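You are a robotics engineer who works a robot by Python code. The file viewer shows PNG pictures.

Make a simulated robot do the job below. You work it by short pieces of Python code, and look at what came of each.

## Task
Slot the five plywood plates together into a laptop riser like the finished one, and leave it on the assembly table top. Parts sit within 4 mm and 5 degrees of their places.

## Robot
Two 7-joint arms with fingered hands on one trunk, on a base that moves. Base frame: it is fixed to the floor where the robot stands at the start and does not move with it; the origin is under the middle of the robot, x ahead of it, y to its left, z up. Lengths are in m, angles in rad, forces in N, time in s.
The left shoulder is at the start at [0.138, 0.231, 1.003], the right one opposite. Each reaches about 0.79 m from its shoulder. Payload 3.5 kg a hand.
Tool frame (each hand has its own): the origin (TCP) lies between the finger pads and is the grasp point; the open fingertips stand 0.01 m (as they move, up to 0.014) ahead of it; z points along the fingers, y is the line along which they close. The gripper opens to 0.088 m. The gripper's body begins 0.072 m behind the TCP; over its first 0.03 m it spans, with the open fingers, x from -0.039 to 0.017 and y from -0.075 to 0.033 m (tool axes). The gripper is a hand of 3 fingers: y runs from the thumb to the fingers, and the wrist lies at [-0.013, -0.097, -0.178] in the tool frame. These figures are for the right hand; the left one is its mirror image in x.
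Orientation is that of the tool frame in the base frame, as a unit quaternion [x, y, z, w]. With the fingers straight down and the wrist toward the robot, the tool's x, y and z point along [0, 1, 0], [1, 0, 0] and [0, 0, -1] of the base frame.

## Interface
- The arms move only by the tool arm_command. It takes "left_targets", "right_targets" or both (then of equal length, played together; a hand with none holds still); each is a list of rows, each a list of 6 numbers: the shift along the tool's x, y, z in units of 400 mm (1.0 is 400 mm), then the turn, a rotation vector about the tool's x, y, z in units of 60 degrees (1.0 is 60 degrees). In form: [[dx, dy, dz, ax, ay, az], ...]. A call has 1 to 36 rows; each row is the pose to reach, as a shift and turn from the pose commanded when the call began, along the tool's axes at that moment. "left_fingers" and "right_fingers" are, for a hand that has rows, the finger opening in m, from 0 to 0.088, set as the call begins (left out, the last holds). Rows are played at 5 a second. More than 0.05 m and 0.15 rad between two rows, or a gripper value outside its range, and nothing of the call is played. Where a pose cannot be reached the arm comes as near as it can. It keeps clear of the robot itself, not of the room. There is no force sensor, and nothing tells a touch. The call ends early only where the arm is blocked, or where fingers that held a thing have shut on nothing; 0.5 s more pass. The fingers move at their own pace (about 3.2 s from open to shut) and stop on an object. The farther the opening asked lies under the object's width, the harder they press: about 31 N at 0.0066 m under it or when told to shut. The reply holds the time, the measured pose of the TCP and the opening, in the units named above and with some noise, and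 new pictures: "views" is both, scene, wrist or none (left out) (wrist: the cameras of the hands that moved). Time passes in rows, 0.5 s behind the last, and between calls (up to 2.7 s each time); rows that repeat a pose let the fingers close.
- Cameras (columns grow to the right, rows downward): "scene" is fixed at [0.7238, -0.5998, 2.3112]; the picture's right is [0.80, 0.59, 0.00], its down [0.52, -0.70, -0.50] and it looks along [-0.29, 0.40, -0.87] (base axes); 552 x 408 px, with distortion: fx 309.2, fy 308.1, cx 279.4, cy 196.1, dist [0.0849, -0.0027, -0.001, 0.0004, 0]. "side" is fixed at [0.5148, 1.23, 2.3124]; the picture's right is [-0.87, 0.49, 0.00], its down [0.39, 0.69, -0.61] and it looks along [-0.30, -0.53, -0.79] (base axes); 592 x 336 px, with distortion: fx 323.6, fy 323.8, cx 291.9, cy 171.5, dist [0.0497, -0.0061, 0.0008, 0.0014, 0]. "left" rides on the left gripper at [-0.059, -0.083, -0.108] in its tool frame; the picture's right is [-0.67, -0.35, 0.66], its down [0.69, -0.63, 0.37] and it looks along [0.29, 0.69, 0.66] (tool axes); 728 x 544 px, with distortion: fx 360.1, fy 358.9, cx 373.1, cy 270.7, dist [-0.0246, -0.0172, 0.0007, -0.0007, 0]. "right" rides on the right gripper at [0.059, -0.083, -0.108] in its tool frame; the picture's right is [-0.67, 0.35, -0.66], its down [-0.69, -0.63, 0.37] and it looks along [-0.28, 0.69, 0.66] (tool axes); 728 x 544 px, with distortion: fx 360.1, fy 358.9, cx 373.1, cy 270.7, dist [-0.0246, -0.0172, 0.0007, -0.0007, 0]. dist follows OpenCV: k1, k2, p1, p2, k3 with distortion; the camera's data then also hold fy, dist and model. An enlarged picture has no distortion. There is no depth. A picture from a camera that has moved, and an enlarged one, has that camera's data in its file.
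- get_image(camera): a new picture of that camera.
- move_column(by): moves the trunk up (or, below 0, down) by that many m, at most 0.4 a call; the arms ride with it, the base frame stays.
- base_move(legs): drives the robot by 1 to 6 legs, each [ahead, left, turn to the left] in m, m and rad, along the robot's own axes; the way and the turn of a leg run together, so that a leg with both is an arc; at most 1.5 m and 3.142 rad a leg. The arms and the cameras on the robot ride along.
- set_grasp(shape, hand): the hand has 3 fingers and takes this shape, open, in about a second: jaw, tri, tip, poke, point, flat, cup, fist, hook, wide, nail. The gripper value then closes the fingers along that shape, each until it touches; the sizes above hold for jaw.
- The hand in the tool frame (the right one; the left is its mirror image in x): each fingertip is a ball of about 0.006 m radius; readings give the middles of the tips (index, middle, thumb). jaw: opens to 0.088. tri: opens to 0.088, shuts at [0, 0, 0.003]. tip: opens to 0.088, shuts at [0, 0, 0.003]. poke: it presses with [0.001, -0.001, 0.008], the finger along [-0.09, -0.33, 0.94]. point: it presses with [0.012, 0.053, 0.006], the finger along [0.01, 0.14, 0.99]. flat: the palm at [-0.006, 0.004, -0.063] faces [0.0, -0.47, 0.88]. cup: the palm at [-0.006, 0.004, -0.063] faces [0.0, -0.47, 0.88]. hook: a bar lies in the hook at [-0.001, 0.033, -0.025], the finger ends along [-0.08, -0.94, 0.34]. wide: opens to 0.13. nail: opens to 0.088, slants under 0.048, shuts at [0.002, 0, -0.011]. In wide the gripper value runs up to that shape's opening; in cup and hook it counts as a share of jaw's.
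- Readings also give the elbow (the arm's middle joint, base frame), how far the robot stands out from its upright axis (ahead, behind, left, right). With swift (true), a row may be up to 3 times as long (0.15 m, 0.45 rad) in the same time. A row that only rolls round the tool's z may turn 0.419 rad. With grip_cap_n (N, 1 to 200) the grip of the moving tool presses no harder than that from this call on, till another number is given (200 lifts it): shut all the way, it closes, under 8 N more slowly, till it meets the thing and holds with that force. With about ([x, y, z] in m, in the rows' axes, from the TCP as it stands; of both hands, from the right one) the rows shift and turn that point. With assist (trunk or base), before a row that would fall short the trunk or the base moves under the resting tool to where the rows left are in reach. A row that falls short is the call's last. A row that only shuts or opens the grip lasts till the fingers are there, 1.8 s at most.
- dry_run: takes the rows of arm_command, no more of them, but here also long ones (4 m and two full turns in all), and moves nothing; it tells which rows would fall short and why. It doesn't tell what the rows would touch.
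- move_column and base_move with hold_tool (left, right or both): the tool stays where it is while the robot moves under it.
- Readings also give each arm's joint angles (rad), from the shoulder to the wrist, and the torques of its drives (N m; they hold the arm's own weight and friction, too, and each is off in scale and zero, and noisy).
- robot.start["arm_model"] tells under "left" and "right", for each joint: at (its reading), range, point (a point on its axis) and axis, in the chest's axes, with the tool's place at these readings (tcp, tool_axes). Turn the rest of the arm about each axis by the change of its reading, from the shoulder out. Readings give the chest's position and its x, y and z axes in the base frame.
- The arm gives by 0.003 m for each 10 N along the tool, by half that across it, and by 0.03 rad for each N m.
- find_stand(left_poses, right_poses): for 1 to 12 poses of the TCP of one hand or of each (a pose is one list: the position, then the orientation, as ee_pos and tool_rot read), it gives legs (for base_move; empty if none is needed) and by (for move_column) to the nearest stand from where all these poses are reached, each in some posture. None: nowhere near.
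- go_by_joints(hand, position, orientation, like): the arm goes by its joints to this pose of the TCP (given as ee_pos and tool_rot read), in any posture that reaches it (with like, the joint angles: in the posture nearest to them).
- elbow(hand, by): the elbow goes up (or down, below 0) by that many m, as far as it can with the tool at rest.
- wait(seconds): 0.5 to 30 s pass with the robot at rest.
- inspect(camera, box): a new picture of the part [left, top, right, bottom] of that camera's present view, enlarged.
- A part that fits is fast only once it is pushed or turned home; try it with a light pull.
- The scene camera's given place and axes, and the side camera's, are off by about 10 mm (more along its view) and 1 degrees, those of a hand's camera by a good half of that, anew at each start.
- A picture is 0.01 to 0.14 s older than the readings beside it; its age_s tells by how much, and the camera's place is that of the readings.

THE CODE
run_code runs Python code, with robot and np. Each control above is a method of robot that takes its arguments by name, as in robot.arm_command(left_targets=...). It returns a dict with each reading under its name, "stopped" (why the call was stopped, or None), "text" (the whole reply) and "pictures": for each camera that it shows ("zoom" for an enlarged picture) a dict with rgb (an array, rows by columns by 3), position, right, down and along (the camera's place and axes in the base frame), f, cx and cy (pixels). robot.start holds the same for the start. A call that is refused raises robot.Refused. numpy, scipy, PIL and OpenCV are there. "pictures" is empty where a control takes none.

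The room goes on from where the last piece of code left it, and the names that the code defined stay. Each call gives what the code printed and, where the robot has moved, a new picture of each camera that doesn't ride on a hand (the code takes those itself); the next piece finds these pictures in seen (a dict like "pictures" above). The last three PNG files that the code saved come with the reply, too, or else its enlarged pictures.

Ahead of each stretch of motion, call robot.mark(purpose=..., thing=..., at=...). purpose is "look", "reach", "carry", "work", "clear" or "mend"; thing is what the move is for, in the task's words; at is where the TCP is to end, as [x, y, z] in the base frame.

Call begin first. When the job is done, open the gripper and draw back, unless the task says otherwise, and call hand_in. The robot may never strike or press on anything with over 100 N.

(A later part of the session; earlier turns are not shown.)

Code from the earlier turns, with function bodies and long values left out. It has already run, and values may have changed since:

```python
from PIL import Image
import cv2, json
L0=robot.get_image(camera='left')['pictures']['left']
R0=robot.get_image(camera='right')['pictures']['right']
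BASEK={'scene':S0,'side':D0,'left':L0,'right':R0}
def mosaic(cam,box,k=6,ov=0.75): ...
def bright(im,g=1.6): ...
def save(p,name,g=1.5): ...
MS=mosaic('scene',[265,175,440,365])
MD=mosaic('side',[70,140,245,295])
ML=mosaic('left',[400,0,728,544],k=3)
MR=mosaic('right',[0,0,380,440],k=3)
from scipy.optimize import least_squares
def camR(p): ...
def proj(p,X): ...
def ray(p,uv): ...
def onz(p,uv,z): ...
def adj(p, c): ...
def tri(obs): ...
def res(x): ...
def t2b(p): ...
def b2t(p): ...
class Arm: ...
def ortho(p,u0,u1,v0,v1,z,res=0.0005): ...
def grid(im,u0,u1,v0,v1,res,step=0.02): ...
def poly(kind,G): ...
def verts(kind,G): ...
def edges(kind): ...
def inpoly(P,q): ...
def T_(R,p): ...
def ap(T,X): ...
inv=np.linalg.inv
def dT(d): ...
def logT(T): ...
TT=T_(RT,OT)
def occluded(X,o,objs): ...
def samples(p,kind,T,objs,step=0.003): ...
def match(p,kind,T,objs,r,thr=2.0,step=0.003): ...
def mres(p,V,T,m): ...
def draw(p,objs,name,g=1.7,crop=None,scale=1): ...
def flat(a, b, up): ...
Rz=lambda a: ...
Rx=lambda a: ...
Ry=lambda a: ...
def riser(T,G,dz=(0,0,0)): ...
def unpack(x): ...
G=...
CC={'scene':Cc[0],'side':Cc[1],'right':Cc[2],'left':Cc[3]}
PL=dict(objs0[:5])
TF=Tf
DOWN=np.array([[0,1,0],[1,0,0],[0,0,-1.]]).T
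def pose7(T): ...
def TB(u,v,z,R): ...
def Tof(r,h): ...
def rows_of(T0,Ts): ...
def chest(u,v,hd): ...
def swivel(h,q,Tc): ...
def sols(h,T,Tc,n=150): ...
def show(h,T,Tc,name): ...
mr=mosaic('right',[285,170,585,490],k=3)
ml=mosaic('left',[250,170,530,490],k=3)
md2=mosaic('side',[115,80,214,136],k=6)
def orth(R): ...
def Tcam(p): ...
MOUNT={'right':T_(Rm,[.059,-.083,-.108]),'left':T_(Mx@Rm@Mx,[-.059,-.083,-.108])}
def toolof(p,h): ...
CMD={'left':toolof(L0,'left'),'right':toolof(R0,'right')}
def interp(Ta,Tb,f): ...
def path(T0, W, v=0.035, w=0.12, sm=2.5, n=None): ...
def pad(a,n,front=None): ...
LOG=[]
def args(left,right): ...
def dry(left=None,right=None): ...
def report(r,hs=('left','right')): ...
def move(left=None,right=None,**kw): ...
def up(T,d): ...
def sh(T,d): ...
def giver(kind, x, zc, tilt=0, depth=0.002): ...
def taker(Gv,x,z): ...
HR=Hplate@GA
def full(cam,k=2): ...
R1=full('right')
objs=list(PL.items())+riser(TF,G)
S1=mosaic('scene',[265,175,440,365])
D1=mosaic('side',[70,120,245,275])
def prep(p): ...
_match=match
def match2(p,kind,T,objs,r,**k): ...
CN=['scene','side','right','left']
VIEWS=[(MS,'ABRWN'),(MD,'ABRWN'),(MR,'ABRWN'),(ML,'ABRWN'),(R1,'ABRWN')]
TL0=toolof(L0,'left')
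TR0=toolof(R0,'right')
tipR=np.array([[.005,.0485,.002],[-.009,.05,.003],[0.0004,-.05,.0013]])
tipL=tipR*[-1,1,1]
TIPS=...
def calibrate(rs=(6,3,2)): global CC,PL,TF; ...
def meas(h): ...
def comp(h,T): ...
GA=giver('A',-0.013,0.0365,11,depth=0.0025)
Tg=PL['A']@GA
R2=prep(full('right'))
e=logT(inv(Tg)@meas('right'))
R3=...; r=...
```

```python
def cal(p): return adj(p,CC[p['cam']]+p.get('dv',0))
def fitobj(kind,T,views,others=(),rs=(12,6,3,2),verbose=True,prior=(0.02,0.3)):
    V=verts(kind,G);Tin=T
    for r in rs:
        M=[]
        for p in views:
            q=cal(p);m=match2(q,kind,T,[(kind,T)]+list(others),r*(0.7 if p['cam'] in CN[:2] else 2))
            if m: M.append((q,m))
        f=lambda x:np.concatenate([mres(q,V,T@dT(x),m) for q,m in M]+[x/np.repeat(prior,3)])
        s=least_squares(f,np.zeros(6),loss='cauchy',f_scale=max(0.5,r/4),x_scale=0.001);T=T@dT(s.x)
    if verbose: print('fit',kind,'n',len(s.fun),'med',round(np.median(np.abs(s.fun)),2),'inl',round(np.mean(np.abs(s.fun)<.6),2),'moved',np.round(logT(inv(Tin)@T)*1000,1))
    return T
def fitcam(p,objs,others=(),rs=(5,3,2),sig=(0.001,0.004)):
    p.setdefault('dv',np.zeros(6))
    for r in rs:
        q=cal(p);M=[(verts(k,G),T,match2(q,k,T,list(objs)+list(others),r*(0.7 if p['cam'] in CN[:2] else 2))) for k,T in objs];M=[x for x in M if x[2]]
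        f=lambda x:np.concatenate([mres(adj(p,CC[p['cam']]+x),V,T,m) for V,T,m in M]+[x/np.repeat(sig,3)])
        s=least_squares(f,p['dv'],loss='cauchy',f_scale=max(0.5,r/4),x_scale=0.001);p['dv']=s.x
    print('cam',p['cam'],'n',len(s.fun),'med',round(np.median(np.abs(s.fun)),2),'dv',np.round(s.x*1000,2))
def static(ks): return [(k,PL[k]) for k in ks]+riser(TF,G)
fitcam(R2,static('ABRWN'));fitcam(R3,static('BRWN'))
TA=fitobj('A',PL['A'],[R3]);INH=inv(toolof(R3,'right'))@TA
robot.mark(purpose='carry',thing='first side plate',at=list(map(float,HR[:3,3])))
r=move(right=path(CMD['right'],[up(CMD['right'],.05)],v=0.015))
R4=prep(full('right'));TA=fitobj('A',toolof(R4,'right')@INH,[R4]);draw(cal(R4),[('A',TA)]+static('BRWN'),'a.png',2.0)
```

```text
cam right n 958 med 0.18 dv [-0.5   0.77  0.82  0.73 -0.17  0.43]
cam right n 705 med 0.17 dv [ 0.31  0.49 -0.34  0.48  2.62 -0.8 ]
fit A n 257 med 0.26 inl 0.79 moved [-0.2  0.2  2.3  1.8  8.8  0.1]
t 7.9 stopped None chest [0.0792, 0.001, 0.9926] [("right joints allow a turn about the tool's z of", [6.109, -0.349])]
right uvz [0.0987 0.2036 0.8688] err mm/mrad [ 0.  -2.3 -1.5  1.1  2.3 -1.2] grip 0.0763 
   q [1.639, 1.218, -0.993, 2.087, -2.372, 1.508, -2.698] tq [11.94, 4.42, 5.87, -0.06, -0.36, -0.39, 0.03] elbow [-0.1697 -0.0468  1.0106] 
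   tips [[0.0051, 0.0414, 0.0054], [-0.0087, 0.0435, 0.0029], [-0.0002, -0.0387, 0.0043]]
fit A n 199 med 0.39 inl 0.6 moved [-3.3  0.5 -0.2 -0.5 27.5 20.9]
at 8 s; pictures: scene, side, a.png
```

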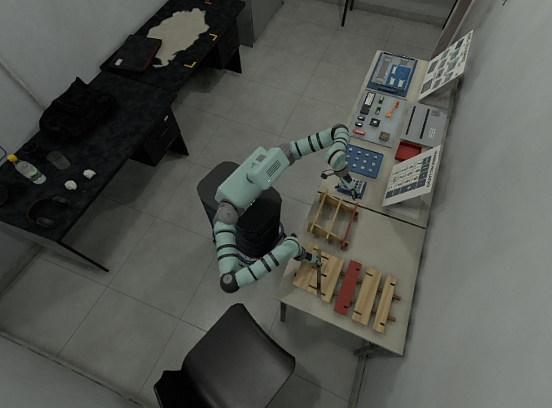

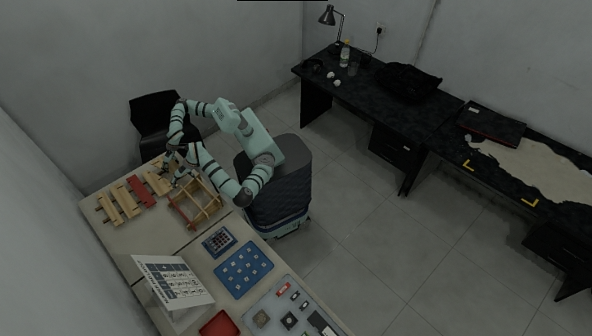

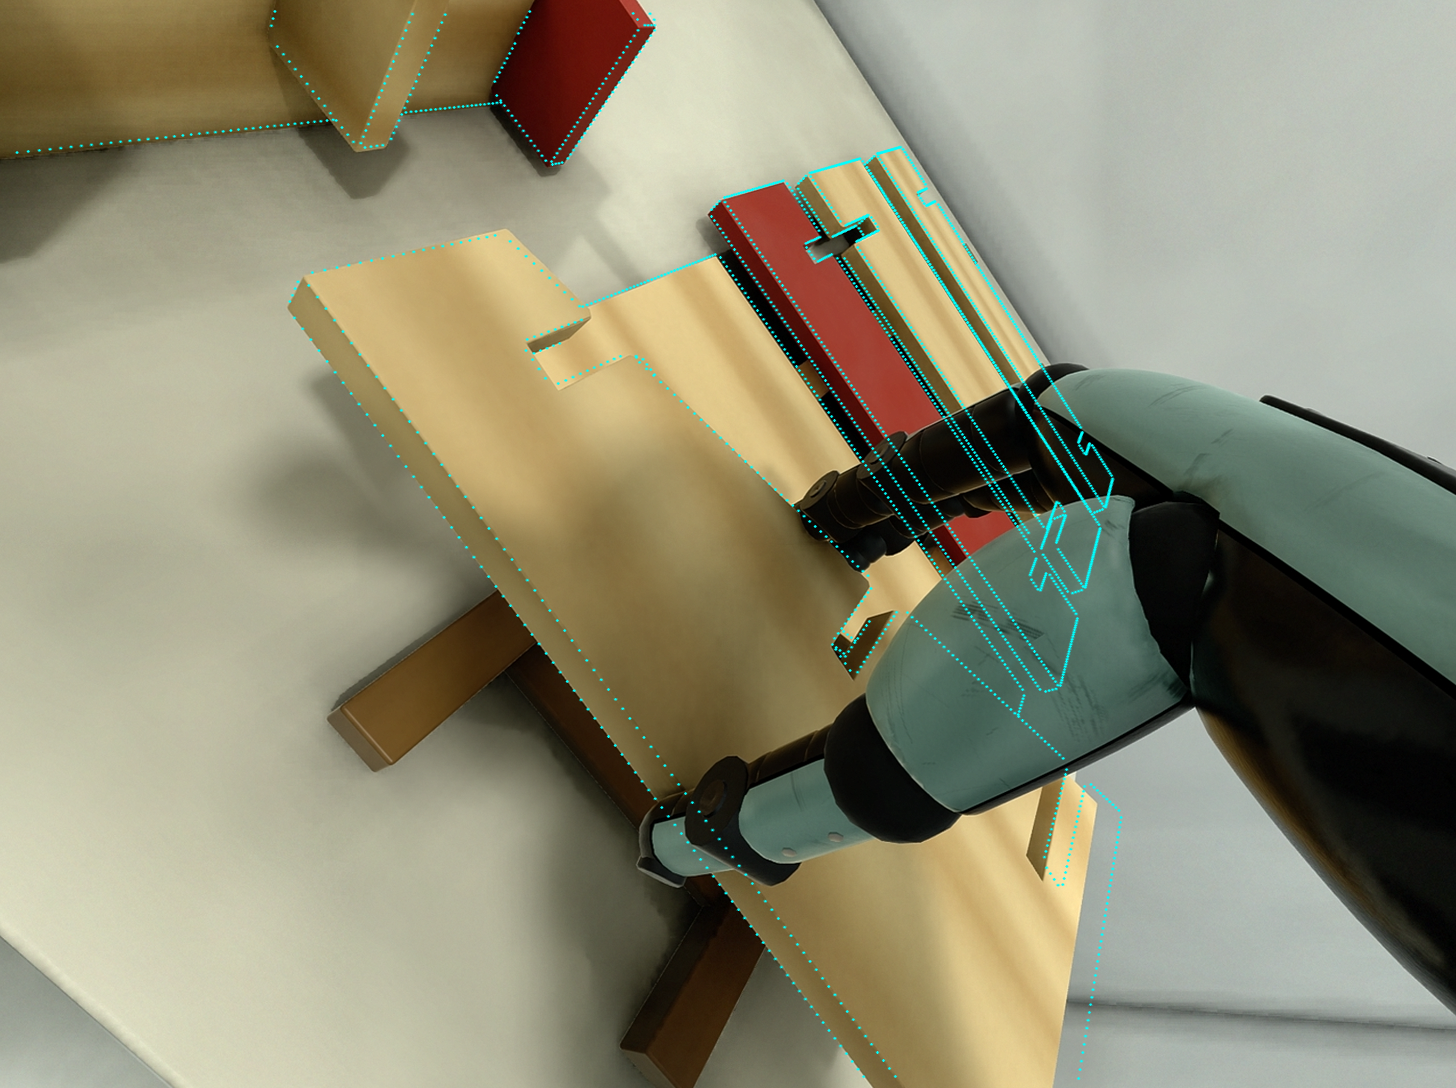

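```python
def score(kind,T,views,others):
    s=0
    for p in views:
        q=cal(p);m=match2(q,kind,T,[(kind,T)]+list(others),2)
        if m: s+=np.sum(m['w']*np.exp(-0.5*(mres(q,verts(kind,G),T,m)/m['w']/0.6)**2))
    return s
def fitms(kind,T,views,others=(),starts=None):
    best=None
    for d in (starts if starts is not None else [np.zeros(6)]+[np.r_[0,0,0,np.eye(3)[i]*s] for i in range(3) for s in (-.05,.05)]):
        T1=fitobj(kind,T@dT(np.array(d,float)),views,others,verbose=False,rs=(16,10,6,3,2));sc=score(kind,T1,views,others)
        if best is None or sc>best[0]: best=(sc,T1)
    T1=fitobj(kind,best[1],views,others,rs=(2,1.5));print('   score',round(best[0]),'from guess',np.round(logT(inv(T)@T1)*1000,1));return T1
def look(cam,X,mg=10):
    B=BASEK[cam];q=(np.atleast_2d(X)-B['position'])@camR(B).T;xy=q[:,:2]/q[:,2:];r2=(xy**2).sum(1,keepdims=True)
    uv=xy*(1+B['dist'][0]*r2)*B['f']+[B['cx'],B['cy']];a=uv.min(0)-mg;b=uv.max(0)+mg
    return prep(mosaic(cam,[int(a[0]),int(a[1]),int(b[0]),int(b[1])]))
def seg(a,b,r0,r1=None,n=6):
    r1=r0 if r1 is None else r1
    return [np.r_[np.array(a)*(1-f)+np.array(b)*f,r0*(1-f)+r1*f] for f in np.linspace(0,1,n)]
def handS(h,w):
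    y=w/2+.006;S=[]
    for x,x2 in ((.005,.008),(-.009,-.015)):
        S+=seg([x,y,.003],[x2,.034+.2*w,-.025],.007,.009)+seg([x2,.034+.2*w,-.025],[x2,.024,-.062],.009,.011)
    S+=seg([0,-y,.003],[0,-.022-.1*w,-.04],.007,.011)+seg([0,-.022-.1*w,-.045],[-.003,-.02,-.075],.015,.017)
    S+=seg([-.006,.012,-.072],[-.013,-.035,-.1],.02,.027)+seg([-.013,-.055,-.122],[-.013,-.097,-.178],.042,.045)
    S+=seg([0.01,-.06,-.125],[.062,-.09,-.115],.01,.018)
    S=np.array(S)
    if h=='left': S[:,0]*=-1
    return S
def plateS(kind):
    P=poly(kind,G);g=np.array([(x,z) for x in np.arange(-.1255,.13,.006) for z in np.arange(.0045,.12,.006)]);g=g[inpoly(P,g)]
    return np.c_[g[:,0],np.zeros(len(g)),g[:,1],np.full(len(g),.0048)]
PS={k:plateS(k) for k in 'ABRWN'}
def xs(T,S): return np.c_[ap(T,S[:,:3]),S[:,3]]
from scipy.spatial.distance import cdist
def gap(A,B): return float((cdist(A[:,:3],B[:,:3])-A[:,3:]-B[:,3]).min())
SIGN=xs(TT,np.array([np.r_[.352+.152*f,v,.81+.26*f,.005] for f in np.linspace(0,1,25) for v in np.arange(.675,.9,.015)]))
def envS(objs): return np.vstack([xs(T,PS[k]) for k,T in objs]+[SIGN])
def clear(left,right,wl,wr,objs,hl=None,hr=None):
    n=max(len(left or []),len(right or []));L=pad(left or [CMD['left']],n);R=pad(right or [CMD['right']],n);E=envS(objs);o=[]
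    for a,b in zip(L,R):
        A=xs(a,handS('left',wl));B=xs(b,handS('right',wr));hh=gap(A,B)
        if hl: A=np.vstack([A,xs(a@hl[1],PS[hl[0]])])
        if hr: B=np.vstack([B,xs(b@hr[1],PS[hr[0]])])
        o.append([hh,gap(A,B),gap(A,E),gap(B,E)])
    o=np.round(np.array(o).T*1000).astype(int)
    for n_,x in zip(('hand-hand','L-R with loads','L-env','R-env'),o): print(n_,x.tolist())
TA=fitms('A',toolof(R4,'right')@INH,[R4]);INH=inv(toolof(R4,'right'))@TA
HL=T_(Rz(-90)@DOWN,[0.55,0.0,1.04]);KA=taker(GA,0.026,0.062);HR=HL@inv(KA)@inv(INH)
pr=path(CMD['right'],[HR]);pl=path(CMD['left'],[up(HL,.06)],n=len(pr))
clear(pl+[up(HL,.03),HL],pr,.04,.076,static('BRWN'),hr=('A',INH));dry(pl,pr)
```

```text
fit A n 254 med 0.21 inl 0.79 moved [-0.  0.  0.  0.  0. -0.]
   score 170 from guess [ -0.9   1.2   0.2 -11.7  -3.7  71.9]
hand-hand [274, 276, 273, 253, 230, 207, 186, 165, 146, 127, 111, 95, 80, 65, 52, 41, 34, 31, 30, 16, 11]
L-R with loads [274, 265, 245, 225, 206, 190, 175, 163, 146, 127, 111, 95, 80, 65, 52, 37, 26, 24, 25, 14, 11]
L-env [169, 169, 170, 171, 173, 174, 175, 177, 178, 180, 182, 183, 184, 185, 186, 188, 190, 191, 192, 164, 136]
R-env [37, 40, 37, 30, 25, 25, 29, 36, 41, 45, 47, 48, 49, 51, 53, 54, 57, 60, 60, 60, 60]
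DRY 19 19 every row is in reach
at 8 s; pictures: scene, side
```

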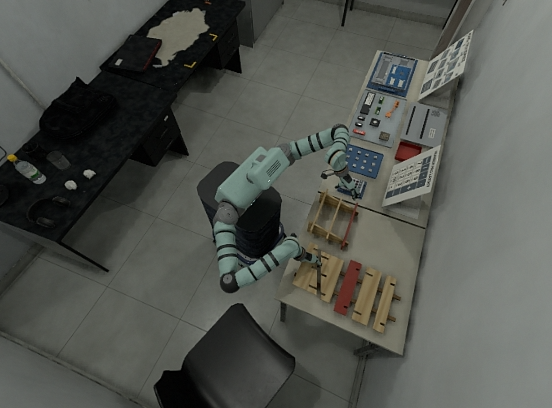

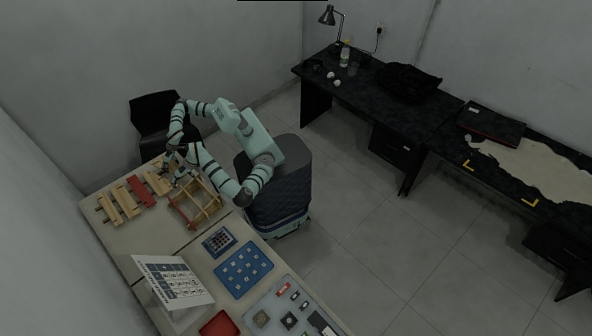

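```python
HR=HL@inv(KA)@inv(interp(INH,inv(GA),0.4))
pr=path(CMD['right'],[up(interp(CMD['right'],HR,0.3),.025),HR]);pl=path(CMD['left'],[up(HL,.06)],n=len(pr))
robot.mark(purpose='carry',thing='first side plate, to the left hand',at=list(map(float,HR[:3,3])))
r=move(pl,pr,left_fingers=0.04)
def allviews(kind,T,hands=('left','right')):
    X=ap(T,verts(kind,G));return [prep(full(h)) for h in hands]+[look('scene',X,25),look('side',X,25)]
def sheet(V,objs,name='a.png',g=1.9):
    ims=[draw(cal(p),objs,None,g) for p in V];ims=[cv2.resize(i,(int(i.shape[1]*700/i.shape[0]),700),interpolation=cv2.INTER_AREA) for i in ims]
    rows=[np.hstack(ims[i:i+2]) for i in range(0,len(ims),2)];W=max(x.shape[1] for x in rows)
    Image.fromarray(np.vstack([np.pad(x,((0,0),(0,W-x.shape[1]),(0,0))) for x in rows])).save(name)
TA=meas('right')@INH;V=allviews('A',TA);TA=fitms('A',TA,V);sheet(V,[('A',TA)]+static('BRWN'))
print(logT(inv(meas('left'))@TA@KA)*1000)
```

```text
t 12.9 stopped None chest [0.0802, -0.0005, 0.9935] [("left joints allow a turn about the tool's z of", [0.349, -2.443]), ("right joints allow a turn about the tool's z of", [0.873, -1.745])]
left uvz [0.1215 0.3324 1.1012] err mm/mrad [ 0.3  0.5 -1.2  1.1 -7.9 -0.3] grip 0.0392 
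   q [2.098, 0.644, -0.634, 1.162, 2.58, -2.155, 0.368] tq [14.85, 4.24, 4.87, 0.51, 0.14, 0.21, 0.03] elbow [0.0654 0.6223 1.0912] 
   tips [[-0.0055, 0.0258, 0.003], [0.0091, 0.0259, 0.0031], [0.0004, -0.0261, 0.0028]]
right uvz [0.0812 0.3403 1.0162] err mm/mrad [ 0.4  3.1 -0.  -4.8 -3.5 -0.3] grip 0.0767 
   q [1.398, 1.04, -1.049, 1.847, -2.14, -0.984, -2.29] tq [12.69, 5.07, 6.12, 1.34, 0.34, -0.27, 0.04] elbow [-0.1567 -0.028   0.9336] 
   tips [[0.0063, 0.0397, 0.0055], [-0.0093, 0.0421, 0.0043], [-0.0002, -0.0387, 0.0043]]
fit A n 1013 med 0.27 inl 0.81 moved [ 0.  -0.  -0.1  0.2 -0.4  0.2]
   score 691 from guess [  0.9  -0.4  -1.7   5.3  -1.2 -70.4]
[ 0.4642  0.8789 59.0714  9.2598  7.9929 44.1488]
at 13 s; pictures: scene, side, a.png
```

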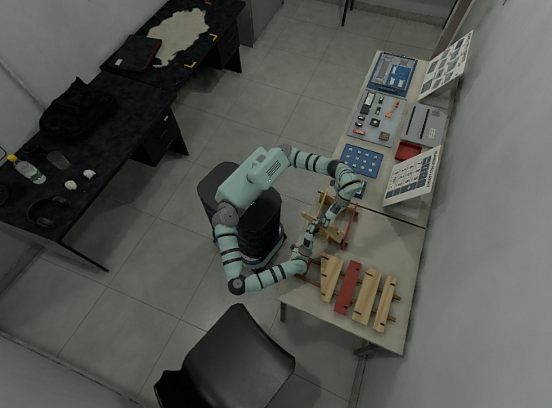

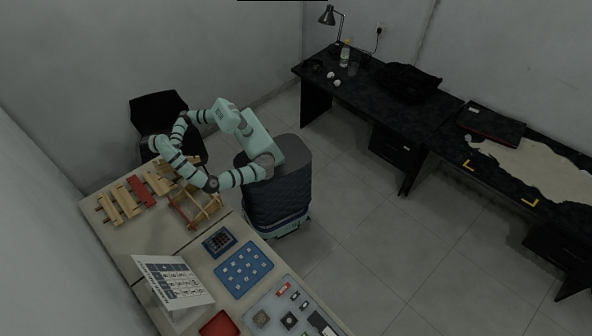

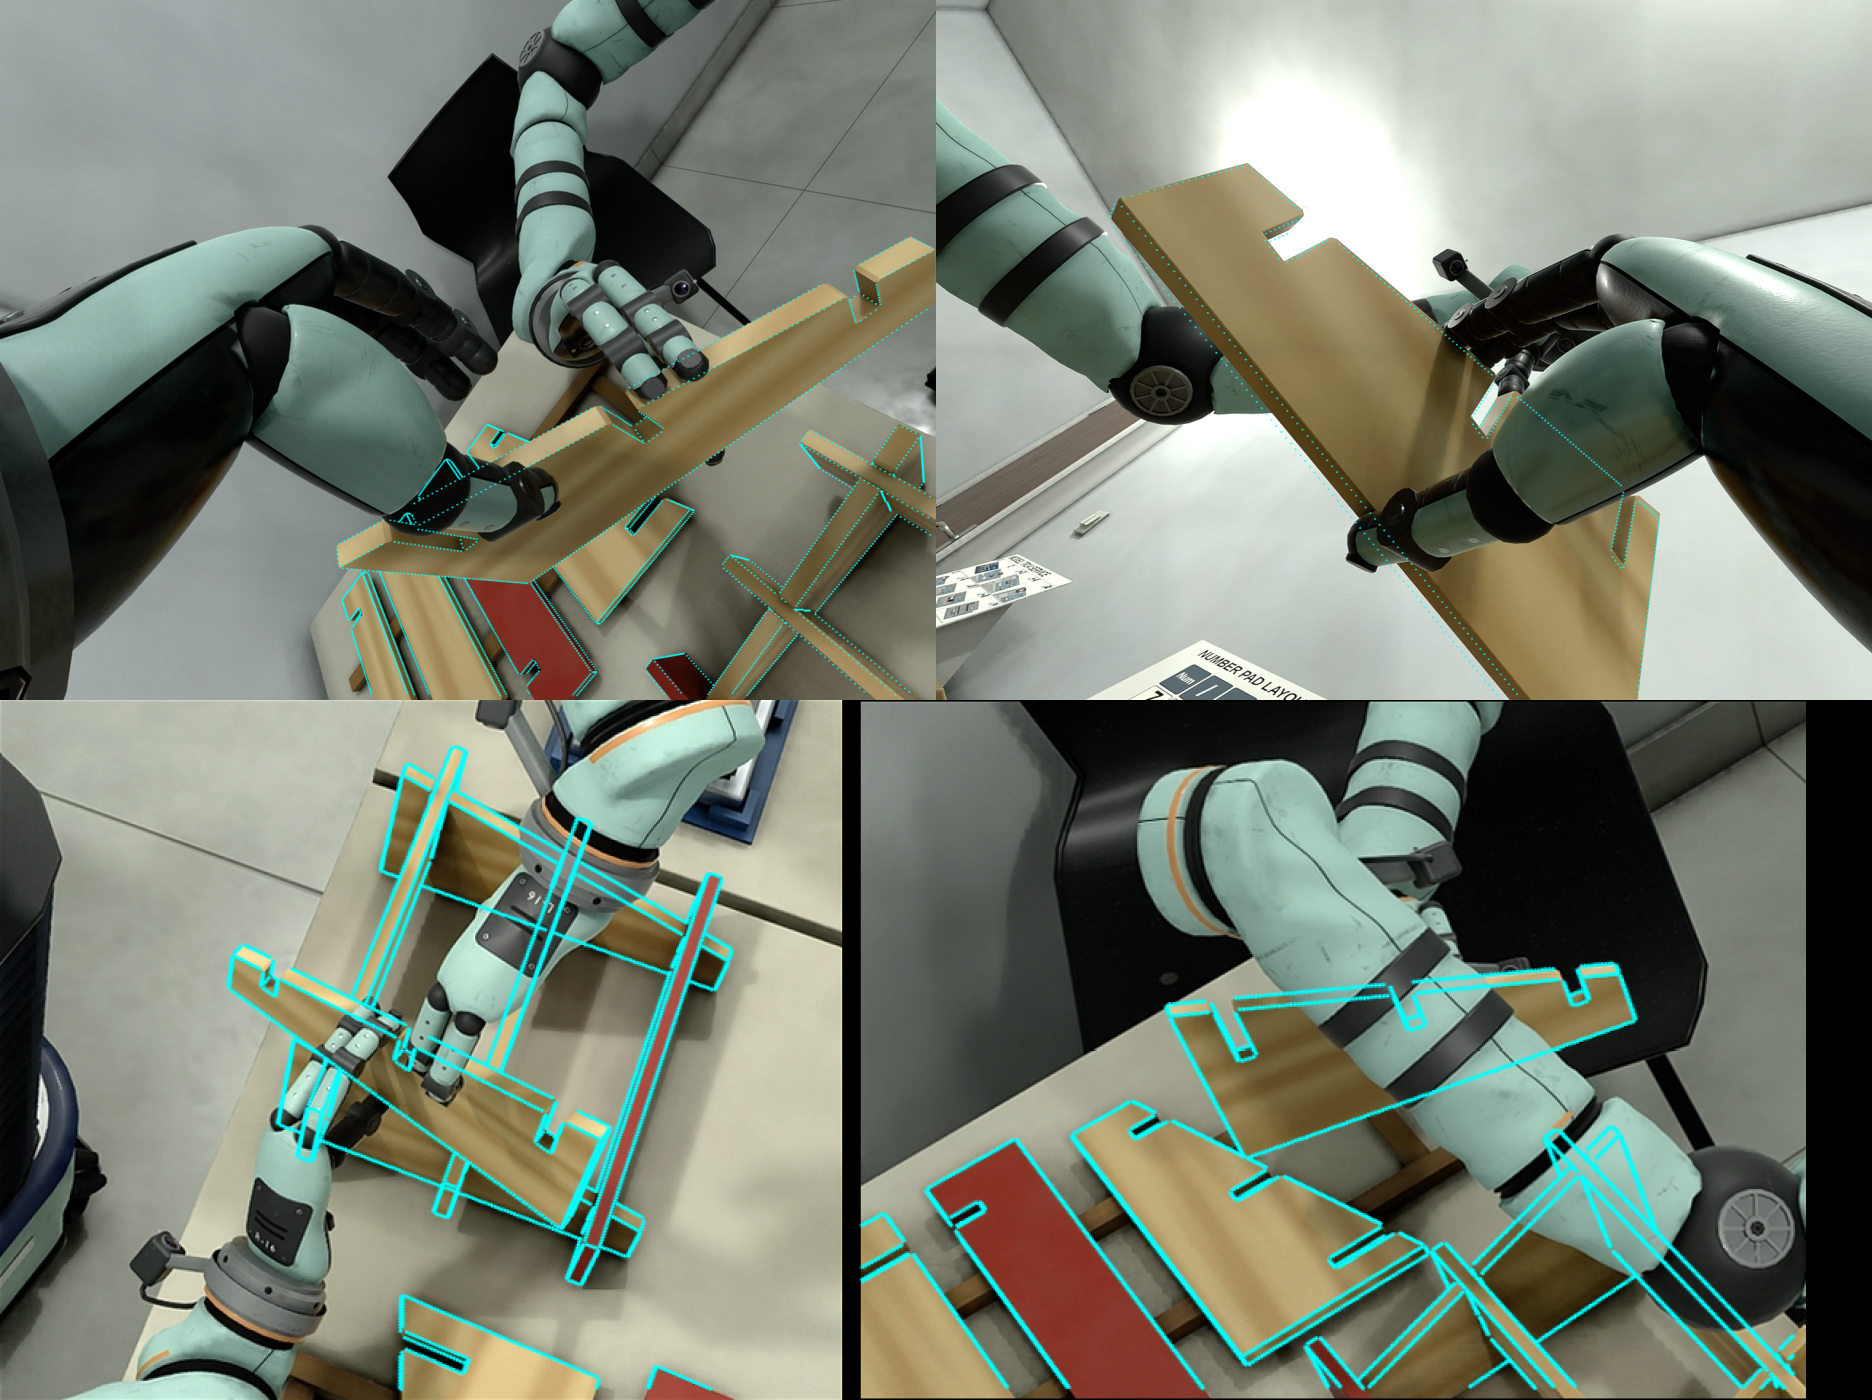

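```python
Lh=V[0];VIEWS+=[(R3,'BRWN'),(Lh,'BRWN')]
TAl=fitobj('A',TA,[Lh],static('BRWN'),rs=(3,2))
Tk=TAl@KA
robot.mark(purpose='reach',thing='first side plate',at=list(map(float,Tk[:3,3])))
r=move(left=path(CMD['left'],[comp('left',Tk)],v=0.015))
L2=prep(full('left'));T2=fitobj('A',TAl,[L2]);e=logT(inv(toolof(L2,'left'))@T2@KA);print(e*1000)
if abs(e[1])<0.002 and not r['stopped']:
    r=move(left=[CMD['left']]*2,left_fingers=0.0)
    V=allviews('A',T2);T3=fitms('A',T2,V[:1]);print(logT(inv(toolof(V[0],'left'))@T3@KA)*1000)
    sheet(V,[('A',T3)])
```

```text
fit A n 304 med 0.18 inl 0.9 moved [-0.1 -0.1 -0.2 -1.  -2.7  1.7]
t 14.7 stopped None chest [0.0803, 0.0001, 0.9949] [("left joints allow a turn about the tool's z of", [0.349, -2.618])]
left uvz [0.12   0.3336 1.042 ] err mm/mrad [-1.3 -1.  -1.2 -0.7  1.3 -5.7] grip 0.0392 
   q [1.915, 0.635, -0.578, 1.346, 2.461, -2.098, 0.333] tq [15.56, 4.59, 5.12, 0.63, 0.15, 0.27, 0.03] elbow [0.0787 0.6326 1.0406] 
   tips [[-0.0055, 0.0258, 0.003], [0.0091, 0.0259, 0.0031], [0.0004, -0.0261, 0.0028]]
fit A n 318 med 0.26 inl 0.81 moved [ -1.    0.1  -0.4  -3.8   9.4 -14.6]
[  1.1441   1.504    0.5929  -2.0432 -18.6523  19.8974]
t 17.0 stopped None chest [0.0803, 0.0001, 0.9949] [("left joints allow a turn about the tool's z of", [0.349, -2.618])]
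left uvz [0.1202 0.3335 1.0422] err mm/mrad [-1.  -0.9 -1.4 -2.3  0.8 -6.8] grip 0.0014 
   q [1.915, 0.635, -0.578, 1.346, 2.461, -2.098, 0.333] tq [15.4, 3.89, 5.33, 0.89, 0.18, 0.2, 0.0] elbow [0.0799 0.6286 1.0424] 
   tips [[-0.0068, 0.0069, 0.0037], [0.0045, 0.007, 0.0034], [-0.0017, -0.0077, 0.0008]]
fit A n 327 med 0.26 inl 0.84 moved [-0. -0. -0.  0.  0.  0.]
   score 230 from guess [-0.1  0.6 -0.1 -2.1 -4.1 18.2]
[  0.5175   0.2345   0.8104  -2.3433 -14.0585   2.741 ]
at 17 s; pictures: scene, side, a.png
```

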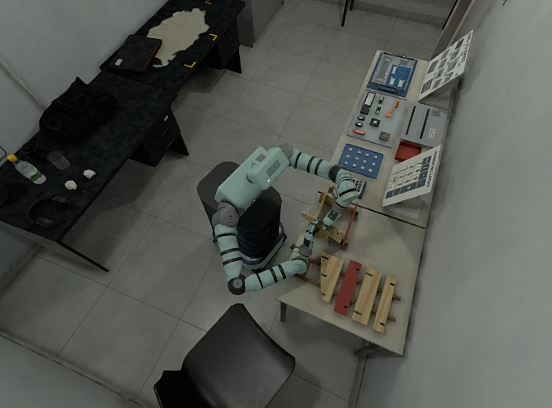

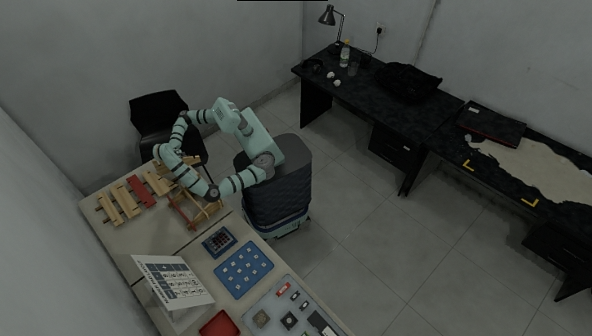

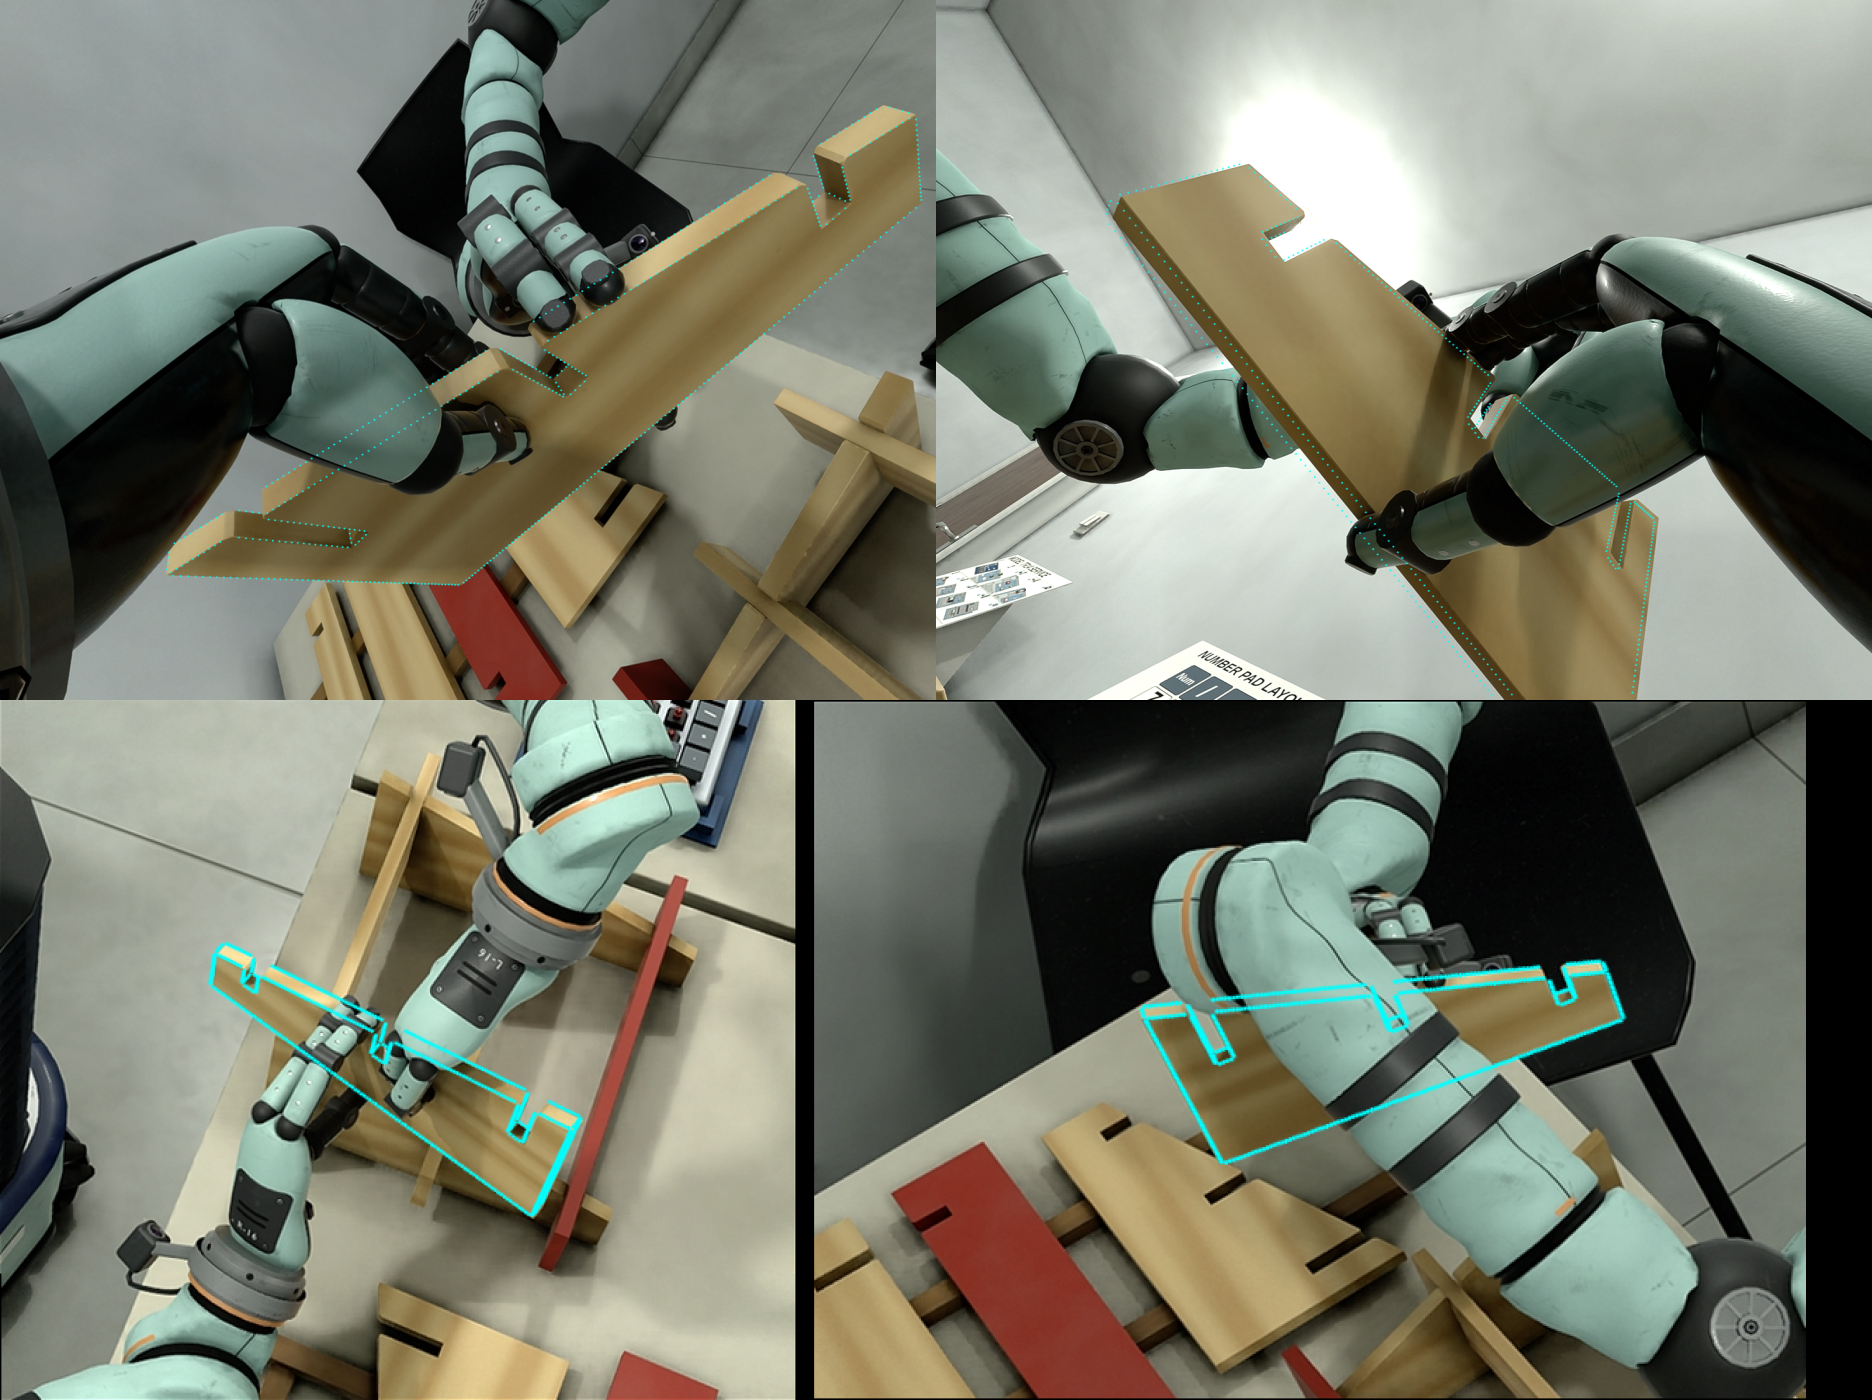

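```python
L3=V[0]
def resplot(p,kind,T,name,others=(),r=6):
    q=cal(p);m=match2(q,kind,T,[(kind,T)]+list(others),r);e=mres(q,verts(kind,G),T,m)/m['w'];im=bright(p['rgb'],2).copy()
    for uv,n,d,w in zip(m['uv'],m['n'],e,m['w']):
        cv2.line(im,tuple(np.int32(uv*16)),tuple(np.int32((uv-n*d*20)*16)),(0,255,255) if w>.5 else (255,0,255),1,cv2.LINE_AA,4)
    Image.fromarray(im).save(name)
resplot(L3,'A',T3,'a.png')
z=robot.inspect(camera='left',box=[320,260,480,380])['pictures']['zoom'];save(z,'b.png',2.8)
for p in (Lh,L2,L3):
    q=dict(p);q.pop('dv',None);fitcam(q,static('BRWN'),[('A',T3)]);T=fitms('A',T3,[q]);print(logT(inv(TA)@T)*1000)
T=fitms('A',T3,V[2:]);print(logT(inv(TA)@T)*1000)
T=fitms('A',T3,V[1:2]);print(logT(inv(TA)@T)*1000)
```

```text
cam left n 1085 med 0.15 dv [ 0.18  0.32 -0.43  0.32 -1.52  2.26]
fit A n 304 med 0.19 inl 0.9 moved [-0.  0. -0.  0.  0. -0.]
   score 237 from guess [ 1.5 -0.3  0.7  5.3 -7.7 -4.8]
[ 0.2929  0.3416  0.011  -1.4739 -5.1325  0.5178]
cam left n 989 med 0.15 dv [-1.15  1.05  0.65  1.57  0.34  0.59]
fit A n 318 med 0.25 inl 0.82 moved [ 0.  0.  0.  0. -0. -0.]
   score 223 from guess [  1.6  -0.9   0.1   1.5   4.5 -19.8]
[  0.4032  -0.2627  -0.5786  -5.3995   6.9978 -14.5444]
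cam left n 984 med 0.16 dv [-1.11  0.93  0.61  1.57  0.53  0.67]
fit A n 327 med 0.27 inl 0.83 moved [ 0. -0. -0.  0.  0. -0.]
   score 229 from guess [ 1.3 -0.3  0.  -0.5  0.4 -1.7]
[ 0.1209  0.2825 -0.6754 -7.289   3.0239  3.6003]
fit A n 590 med 0.12 inl 0.93 moved [ 0.  0. -0.  0.  0. -0.]
   score 477 from guess [ 1.5 -0.4  0.   1.8  1.1 -2. ]
[ 0.243   0.2267 -0.704  -5.0287  3.7196  3.2695]
fit A n 242 med 0.37 inl 0.75 moved [ 0.  -0.  -0.  -0.1 -0.   0. ]
   score 171 from guess [ 0.7 -1.   1.5 -2.1 -0.1 -6.3]
[-0.5647 -0.3501  0.7696 -8.9528  2.4319 -0.9682]
at 17 s; pictures: a.png, b.png
```

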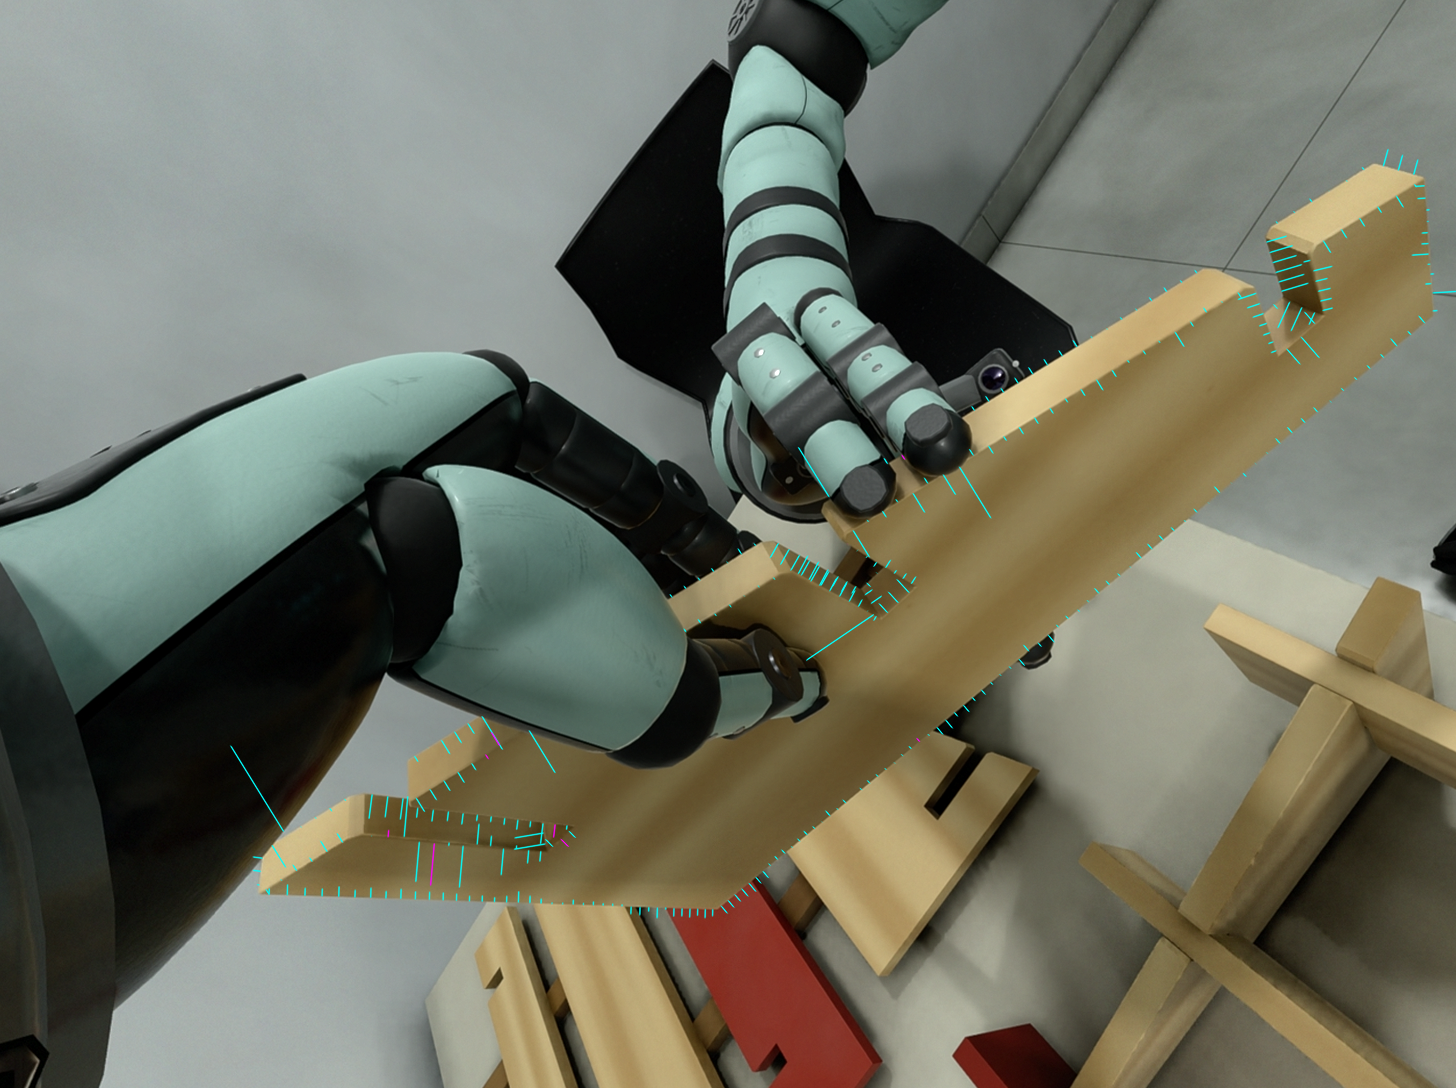

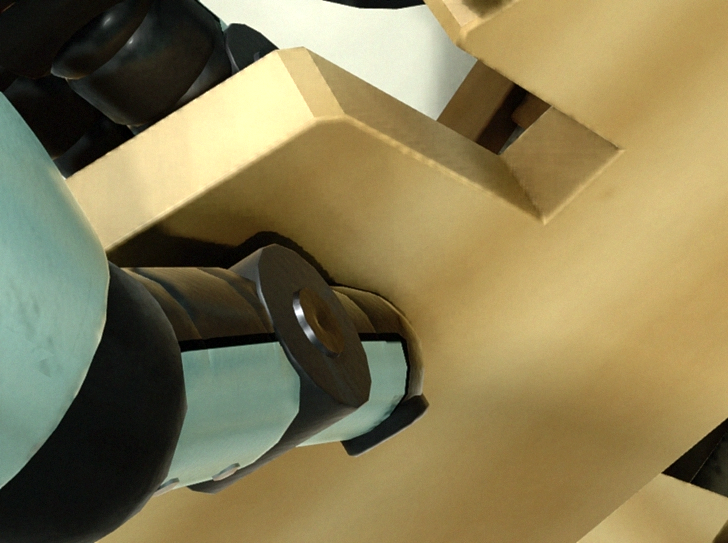

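```python
robot.mark(purpose='clear',thing='first side plate',at=list(map(float,sh(CMD['right'],[0,0,-.05])[:3,3])))
r=move(right=[CMD['right']],right_fingers=0.088)
L4=prep(full('left'));T4=fitms('A',T3,[L4]);INL=inv(toolof(L4,'left'))@T4;print(logT(INL@KA)*1000,r['left_grip_width'],r['left_fingertips'])
draw(cal(L4),[('A',T4)],'a.png',2)
GB=giver('B',-0.013,0.0365,11,depth=0.0025);TgB=PL['B']@GB;print(TgB)
STAND=T_(Rz(10),t2b([-.275,.33,0]));print(STAND[:3,3],r['robot x, y, heading'])
rel=inv(STAND)@TgB;print(rel)
W=[sh(CMD['right'],[0,0,-.05]),up(rel,.10)]
pr=path(CMD['right'],W);dry(right=pr+[up(rel,.05),rel])
clear(None,pr,.004,.088,static('BRWN'),hl=('A',INL))
```

```text
t 19.5 stopped None chest [0.0803, 0.0001, 0.9949] [("right joints allow a turn about the tool's z of", [0.873, -1.745])]
right uvz [0.0809 0.3406 1.0152] err mm/mrad [ 0.9  2.2  0.2 -4.  -2.4 -3.2] grip 0.0819 
   q [1.393, 1.038, -1.051, 1.845, -2.142, -0.988, -2.292] tq [11.79, 4.55, 5.56, 1.5, 0.24, -0.07, 0.02] elbow [-0.1608 -0.0273  0.936 ] 
   tips [[0.0053, 0.041, 0.0052], [-0.0093, 0.0474, 0.0043], [-0.0002, -0.0456, 0.003]]
fit A n 245 med 0.32 inl 0.69 moved [ 0.   0.  -0.   0.3  0.  -0.1]
   score 111 from guess [  1.    2.7  -0.2  43.9 -28.4  61.6]
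[  0.016   -1.0342   0.0221  40.2726  13.8012 -59.7806] 0.0007 [[-0.0039, 0.0076, 0.0037], [0.0057, 0.0069, 0.0028], [-0.0017, -0.0077, 0.0008]]
[[-0.4044  0.9146  0.      0.6792]
 [ 0.9146  0.4044  0.     -0.1306]
 [ 0.      0.     -1.      0.8188]
 [ 0.      0.      0.      1.    ]]
[ 0.1671 -0.1025  0.    ] [-0.0018, -0.0011, 0.001]
[[-0.2394  0.9709  0.      0.4995]
 [ 0.9709  0.2394  0.     -0.1166]
 [ 0.      0.     -1.      0.8188]
 [ 0.      0.      0.      1.    ]]
DRY 0 23 every row is in reach
hand-hand [8, 13, 16, 17, 17, 19, 23, 29, 35, 40, 44, 48, 53, 59, 67, 74, 79, 82, 85, 86, 87]
L-R with loads [3, 13, 16, 17, 17, 19, 23, 29, 35, 40, 44, 48, 53, 58, 64, 70, 74, 80, 70, 61, 59]
L-env [58, 58, 58, 58, 58, 58, 58, 58, 58, 58, 58, 58, 58, 58, 58, 58, 58, 58, 58, 58, 58]
R-env [60, 64, 72, 76, 77, 79, 83, 86, 90, 95, 99, 103, 103, 101, 100, 100, 101, 104, 108, 106, 104]
at 21 s; pictures: scene, side, a.png
```

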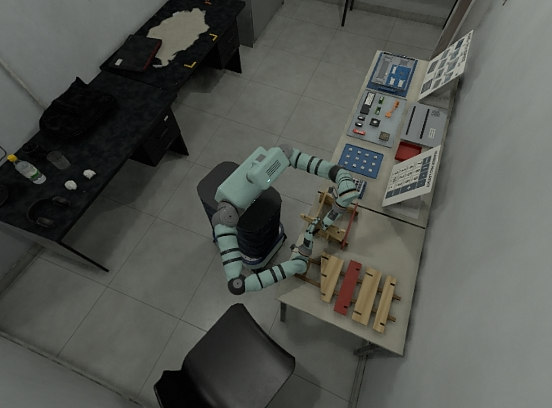

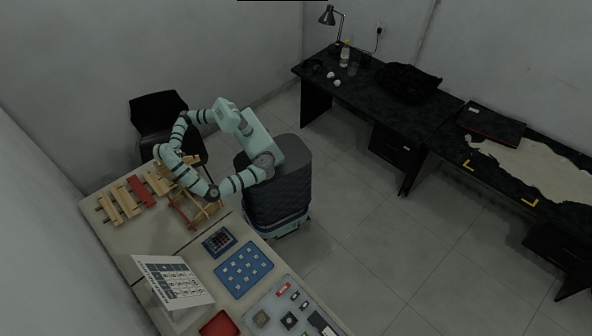

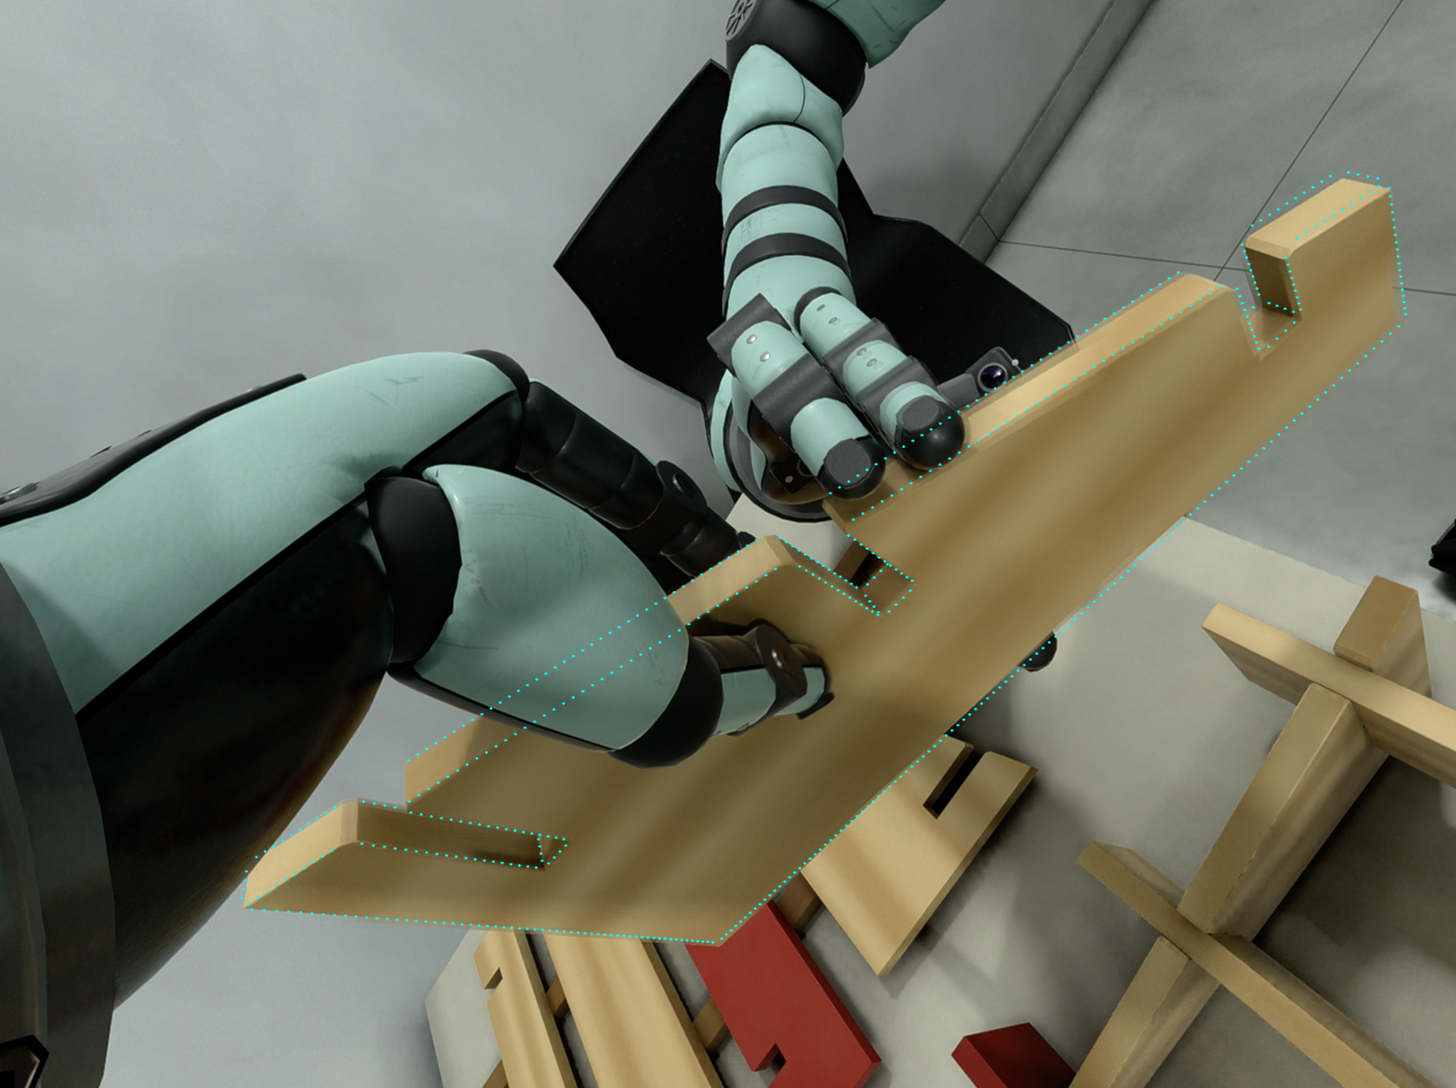

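```python
V=allviews('A',T4);T4=fitms('A',T4,V[:1]);INL=inv(toolof(V[0],'left'))@T4;print(logT(INL@KA)*1000)
sheet(V,[('A',T4)])
```

```text
fit A n 325 med 0.26 inl 0.87 moved [-0.  0.  0. -0. -0.  0.]
   score 234 from guess [ 0.1 -1.7 -0.7 -0.8 -0.  28.7]
[  0.1967  -0.1258   0.7949  39.2612  14.5416 -88.4312]
at 21 s; pictures: a.png
```

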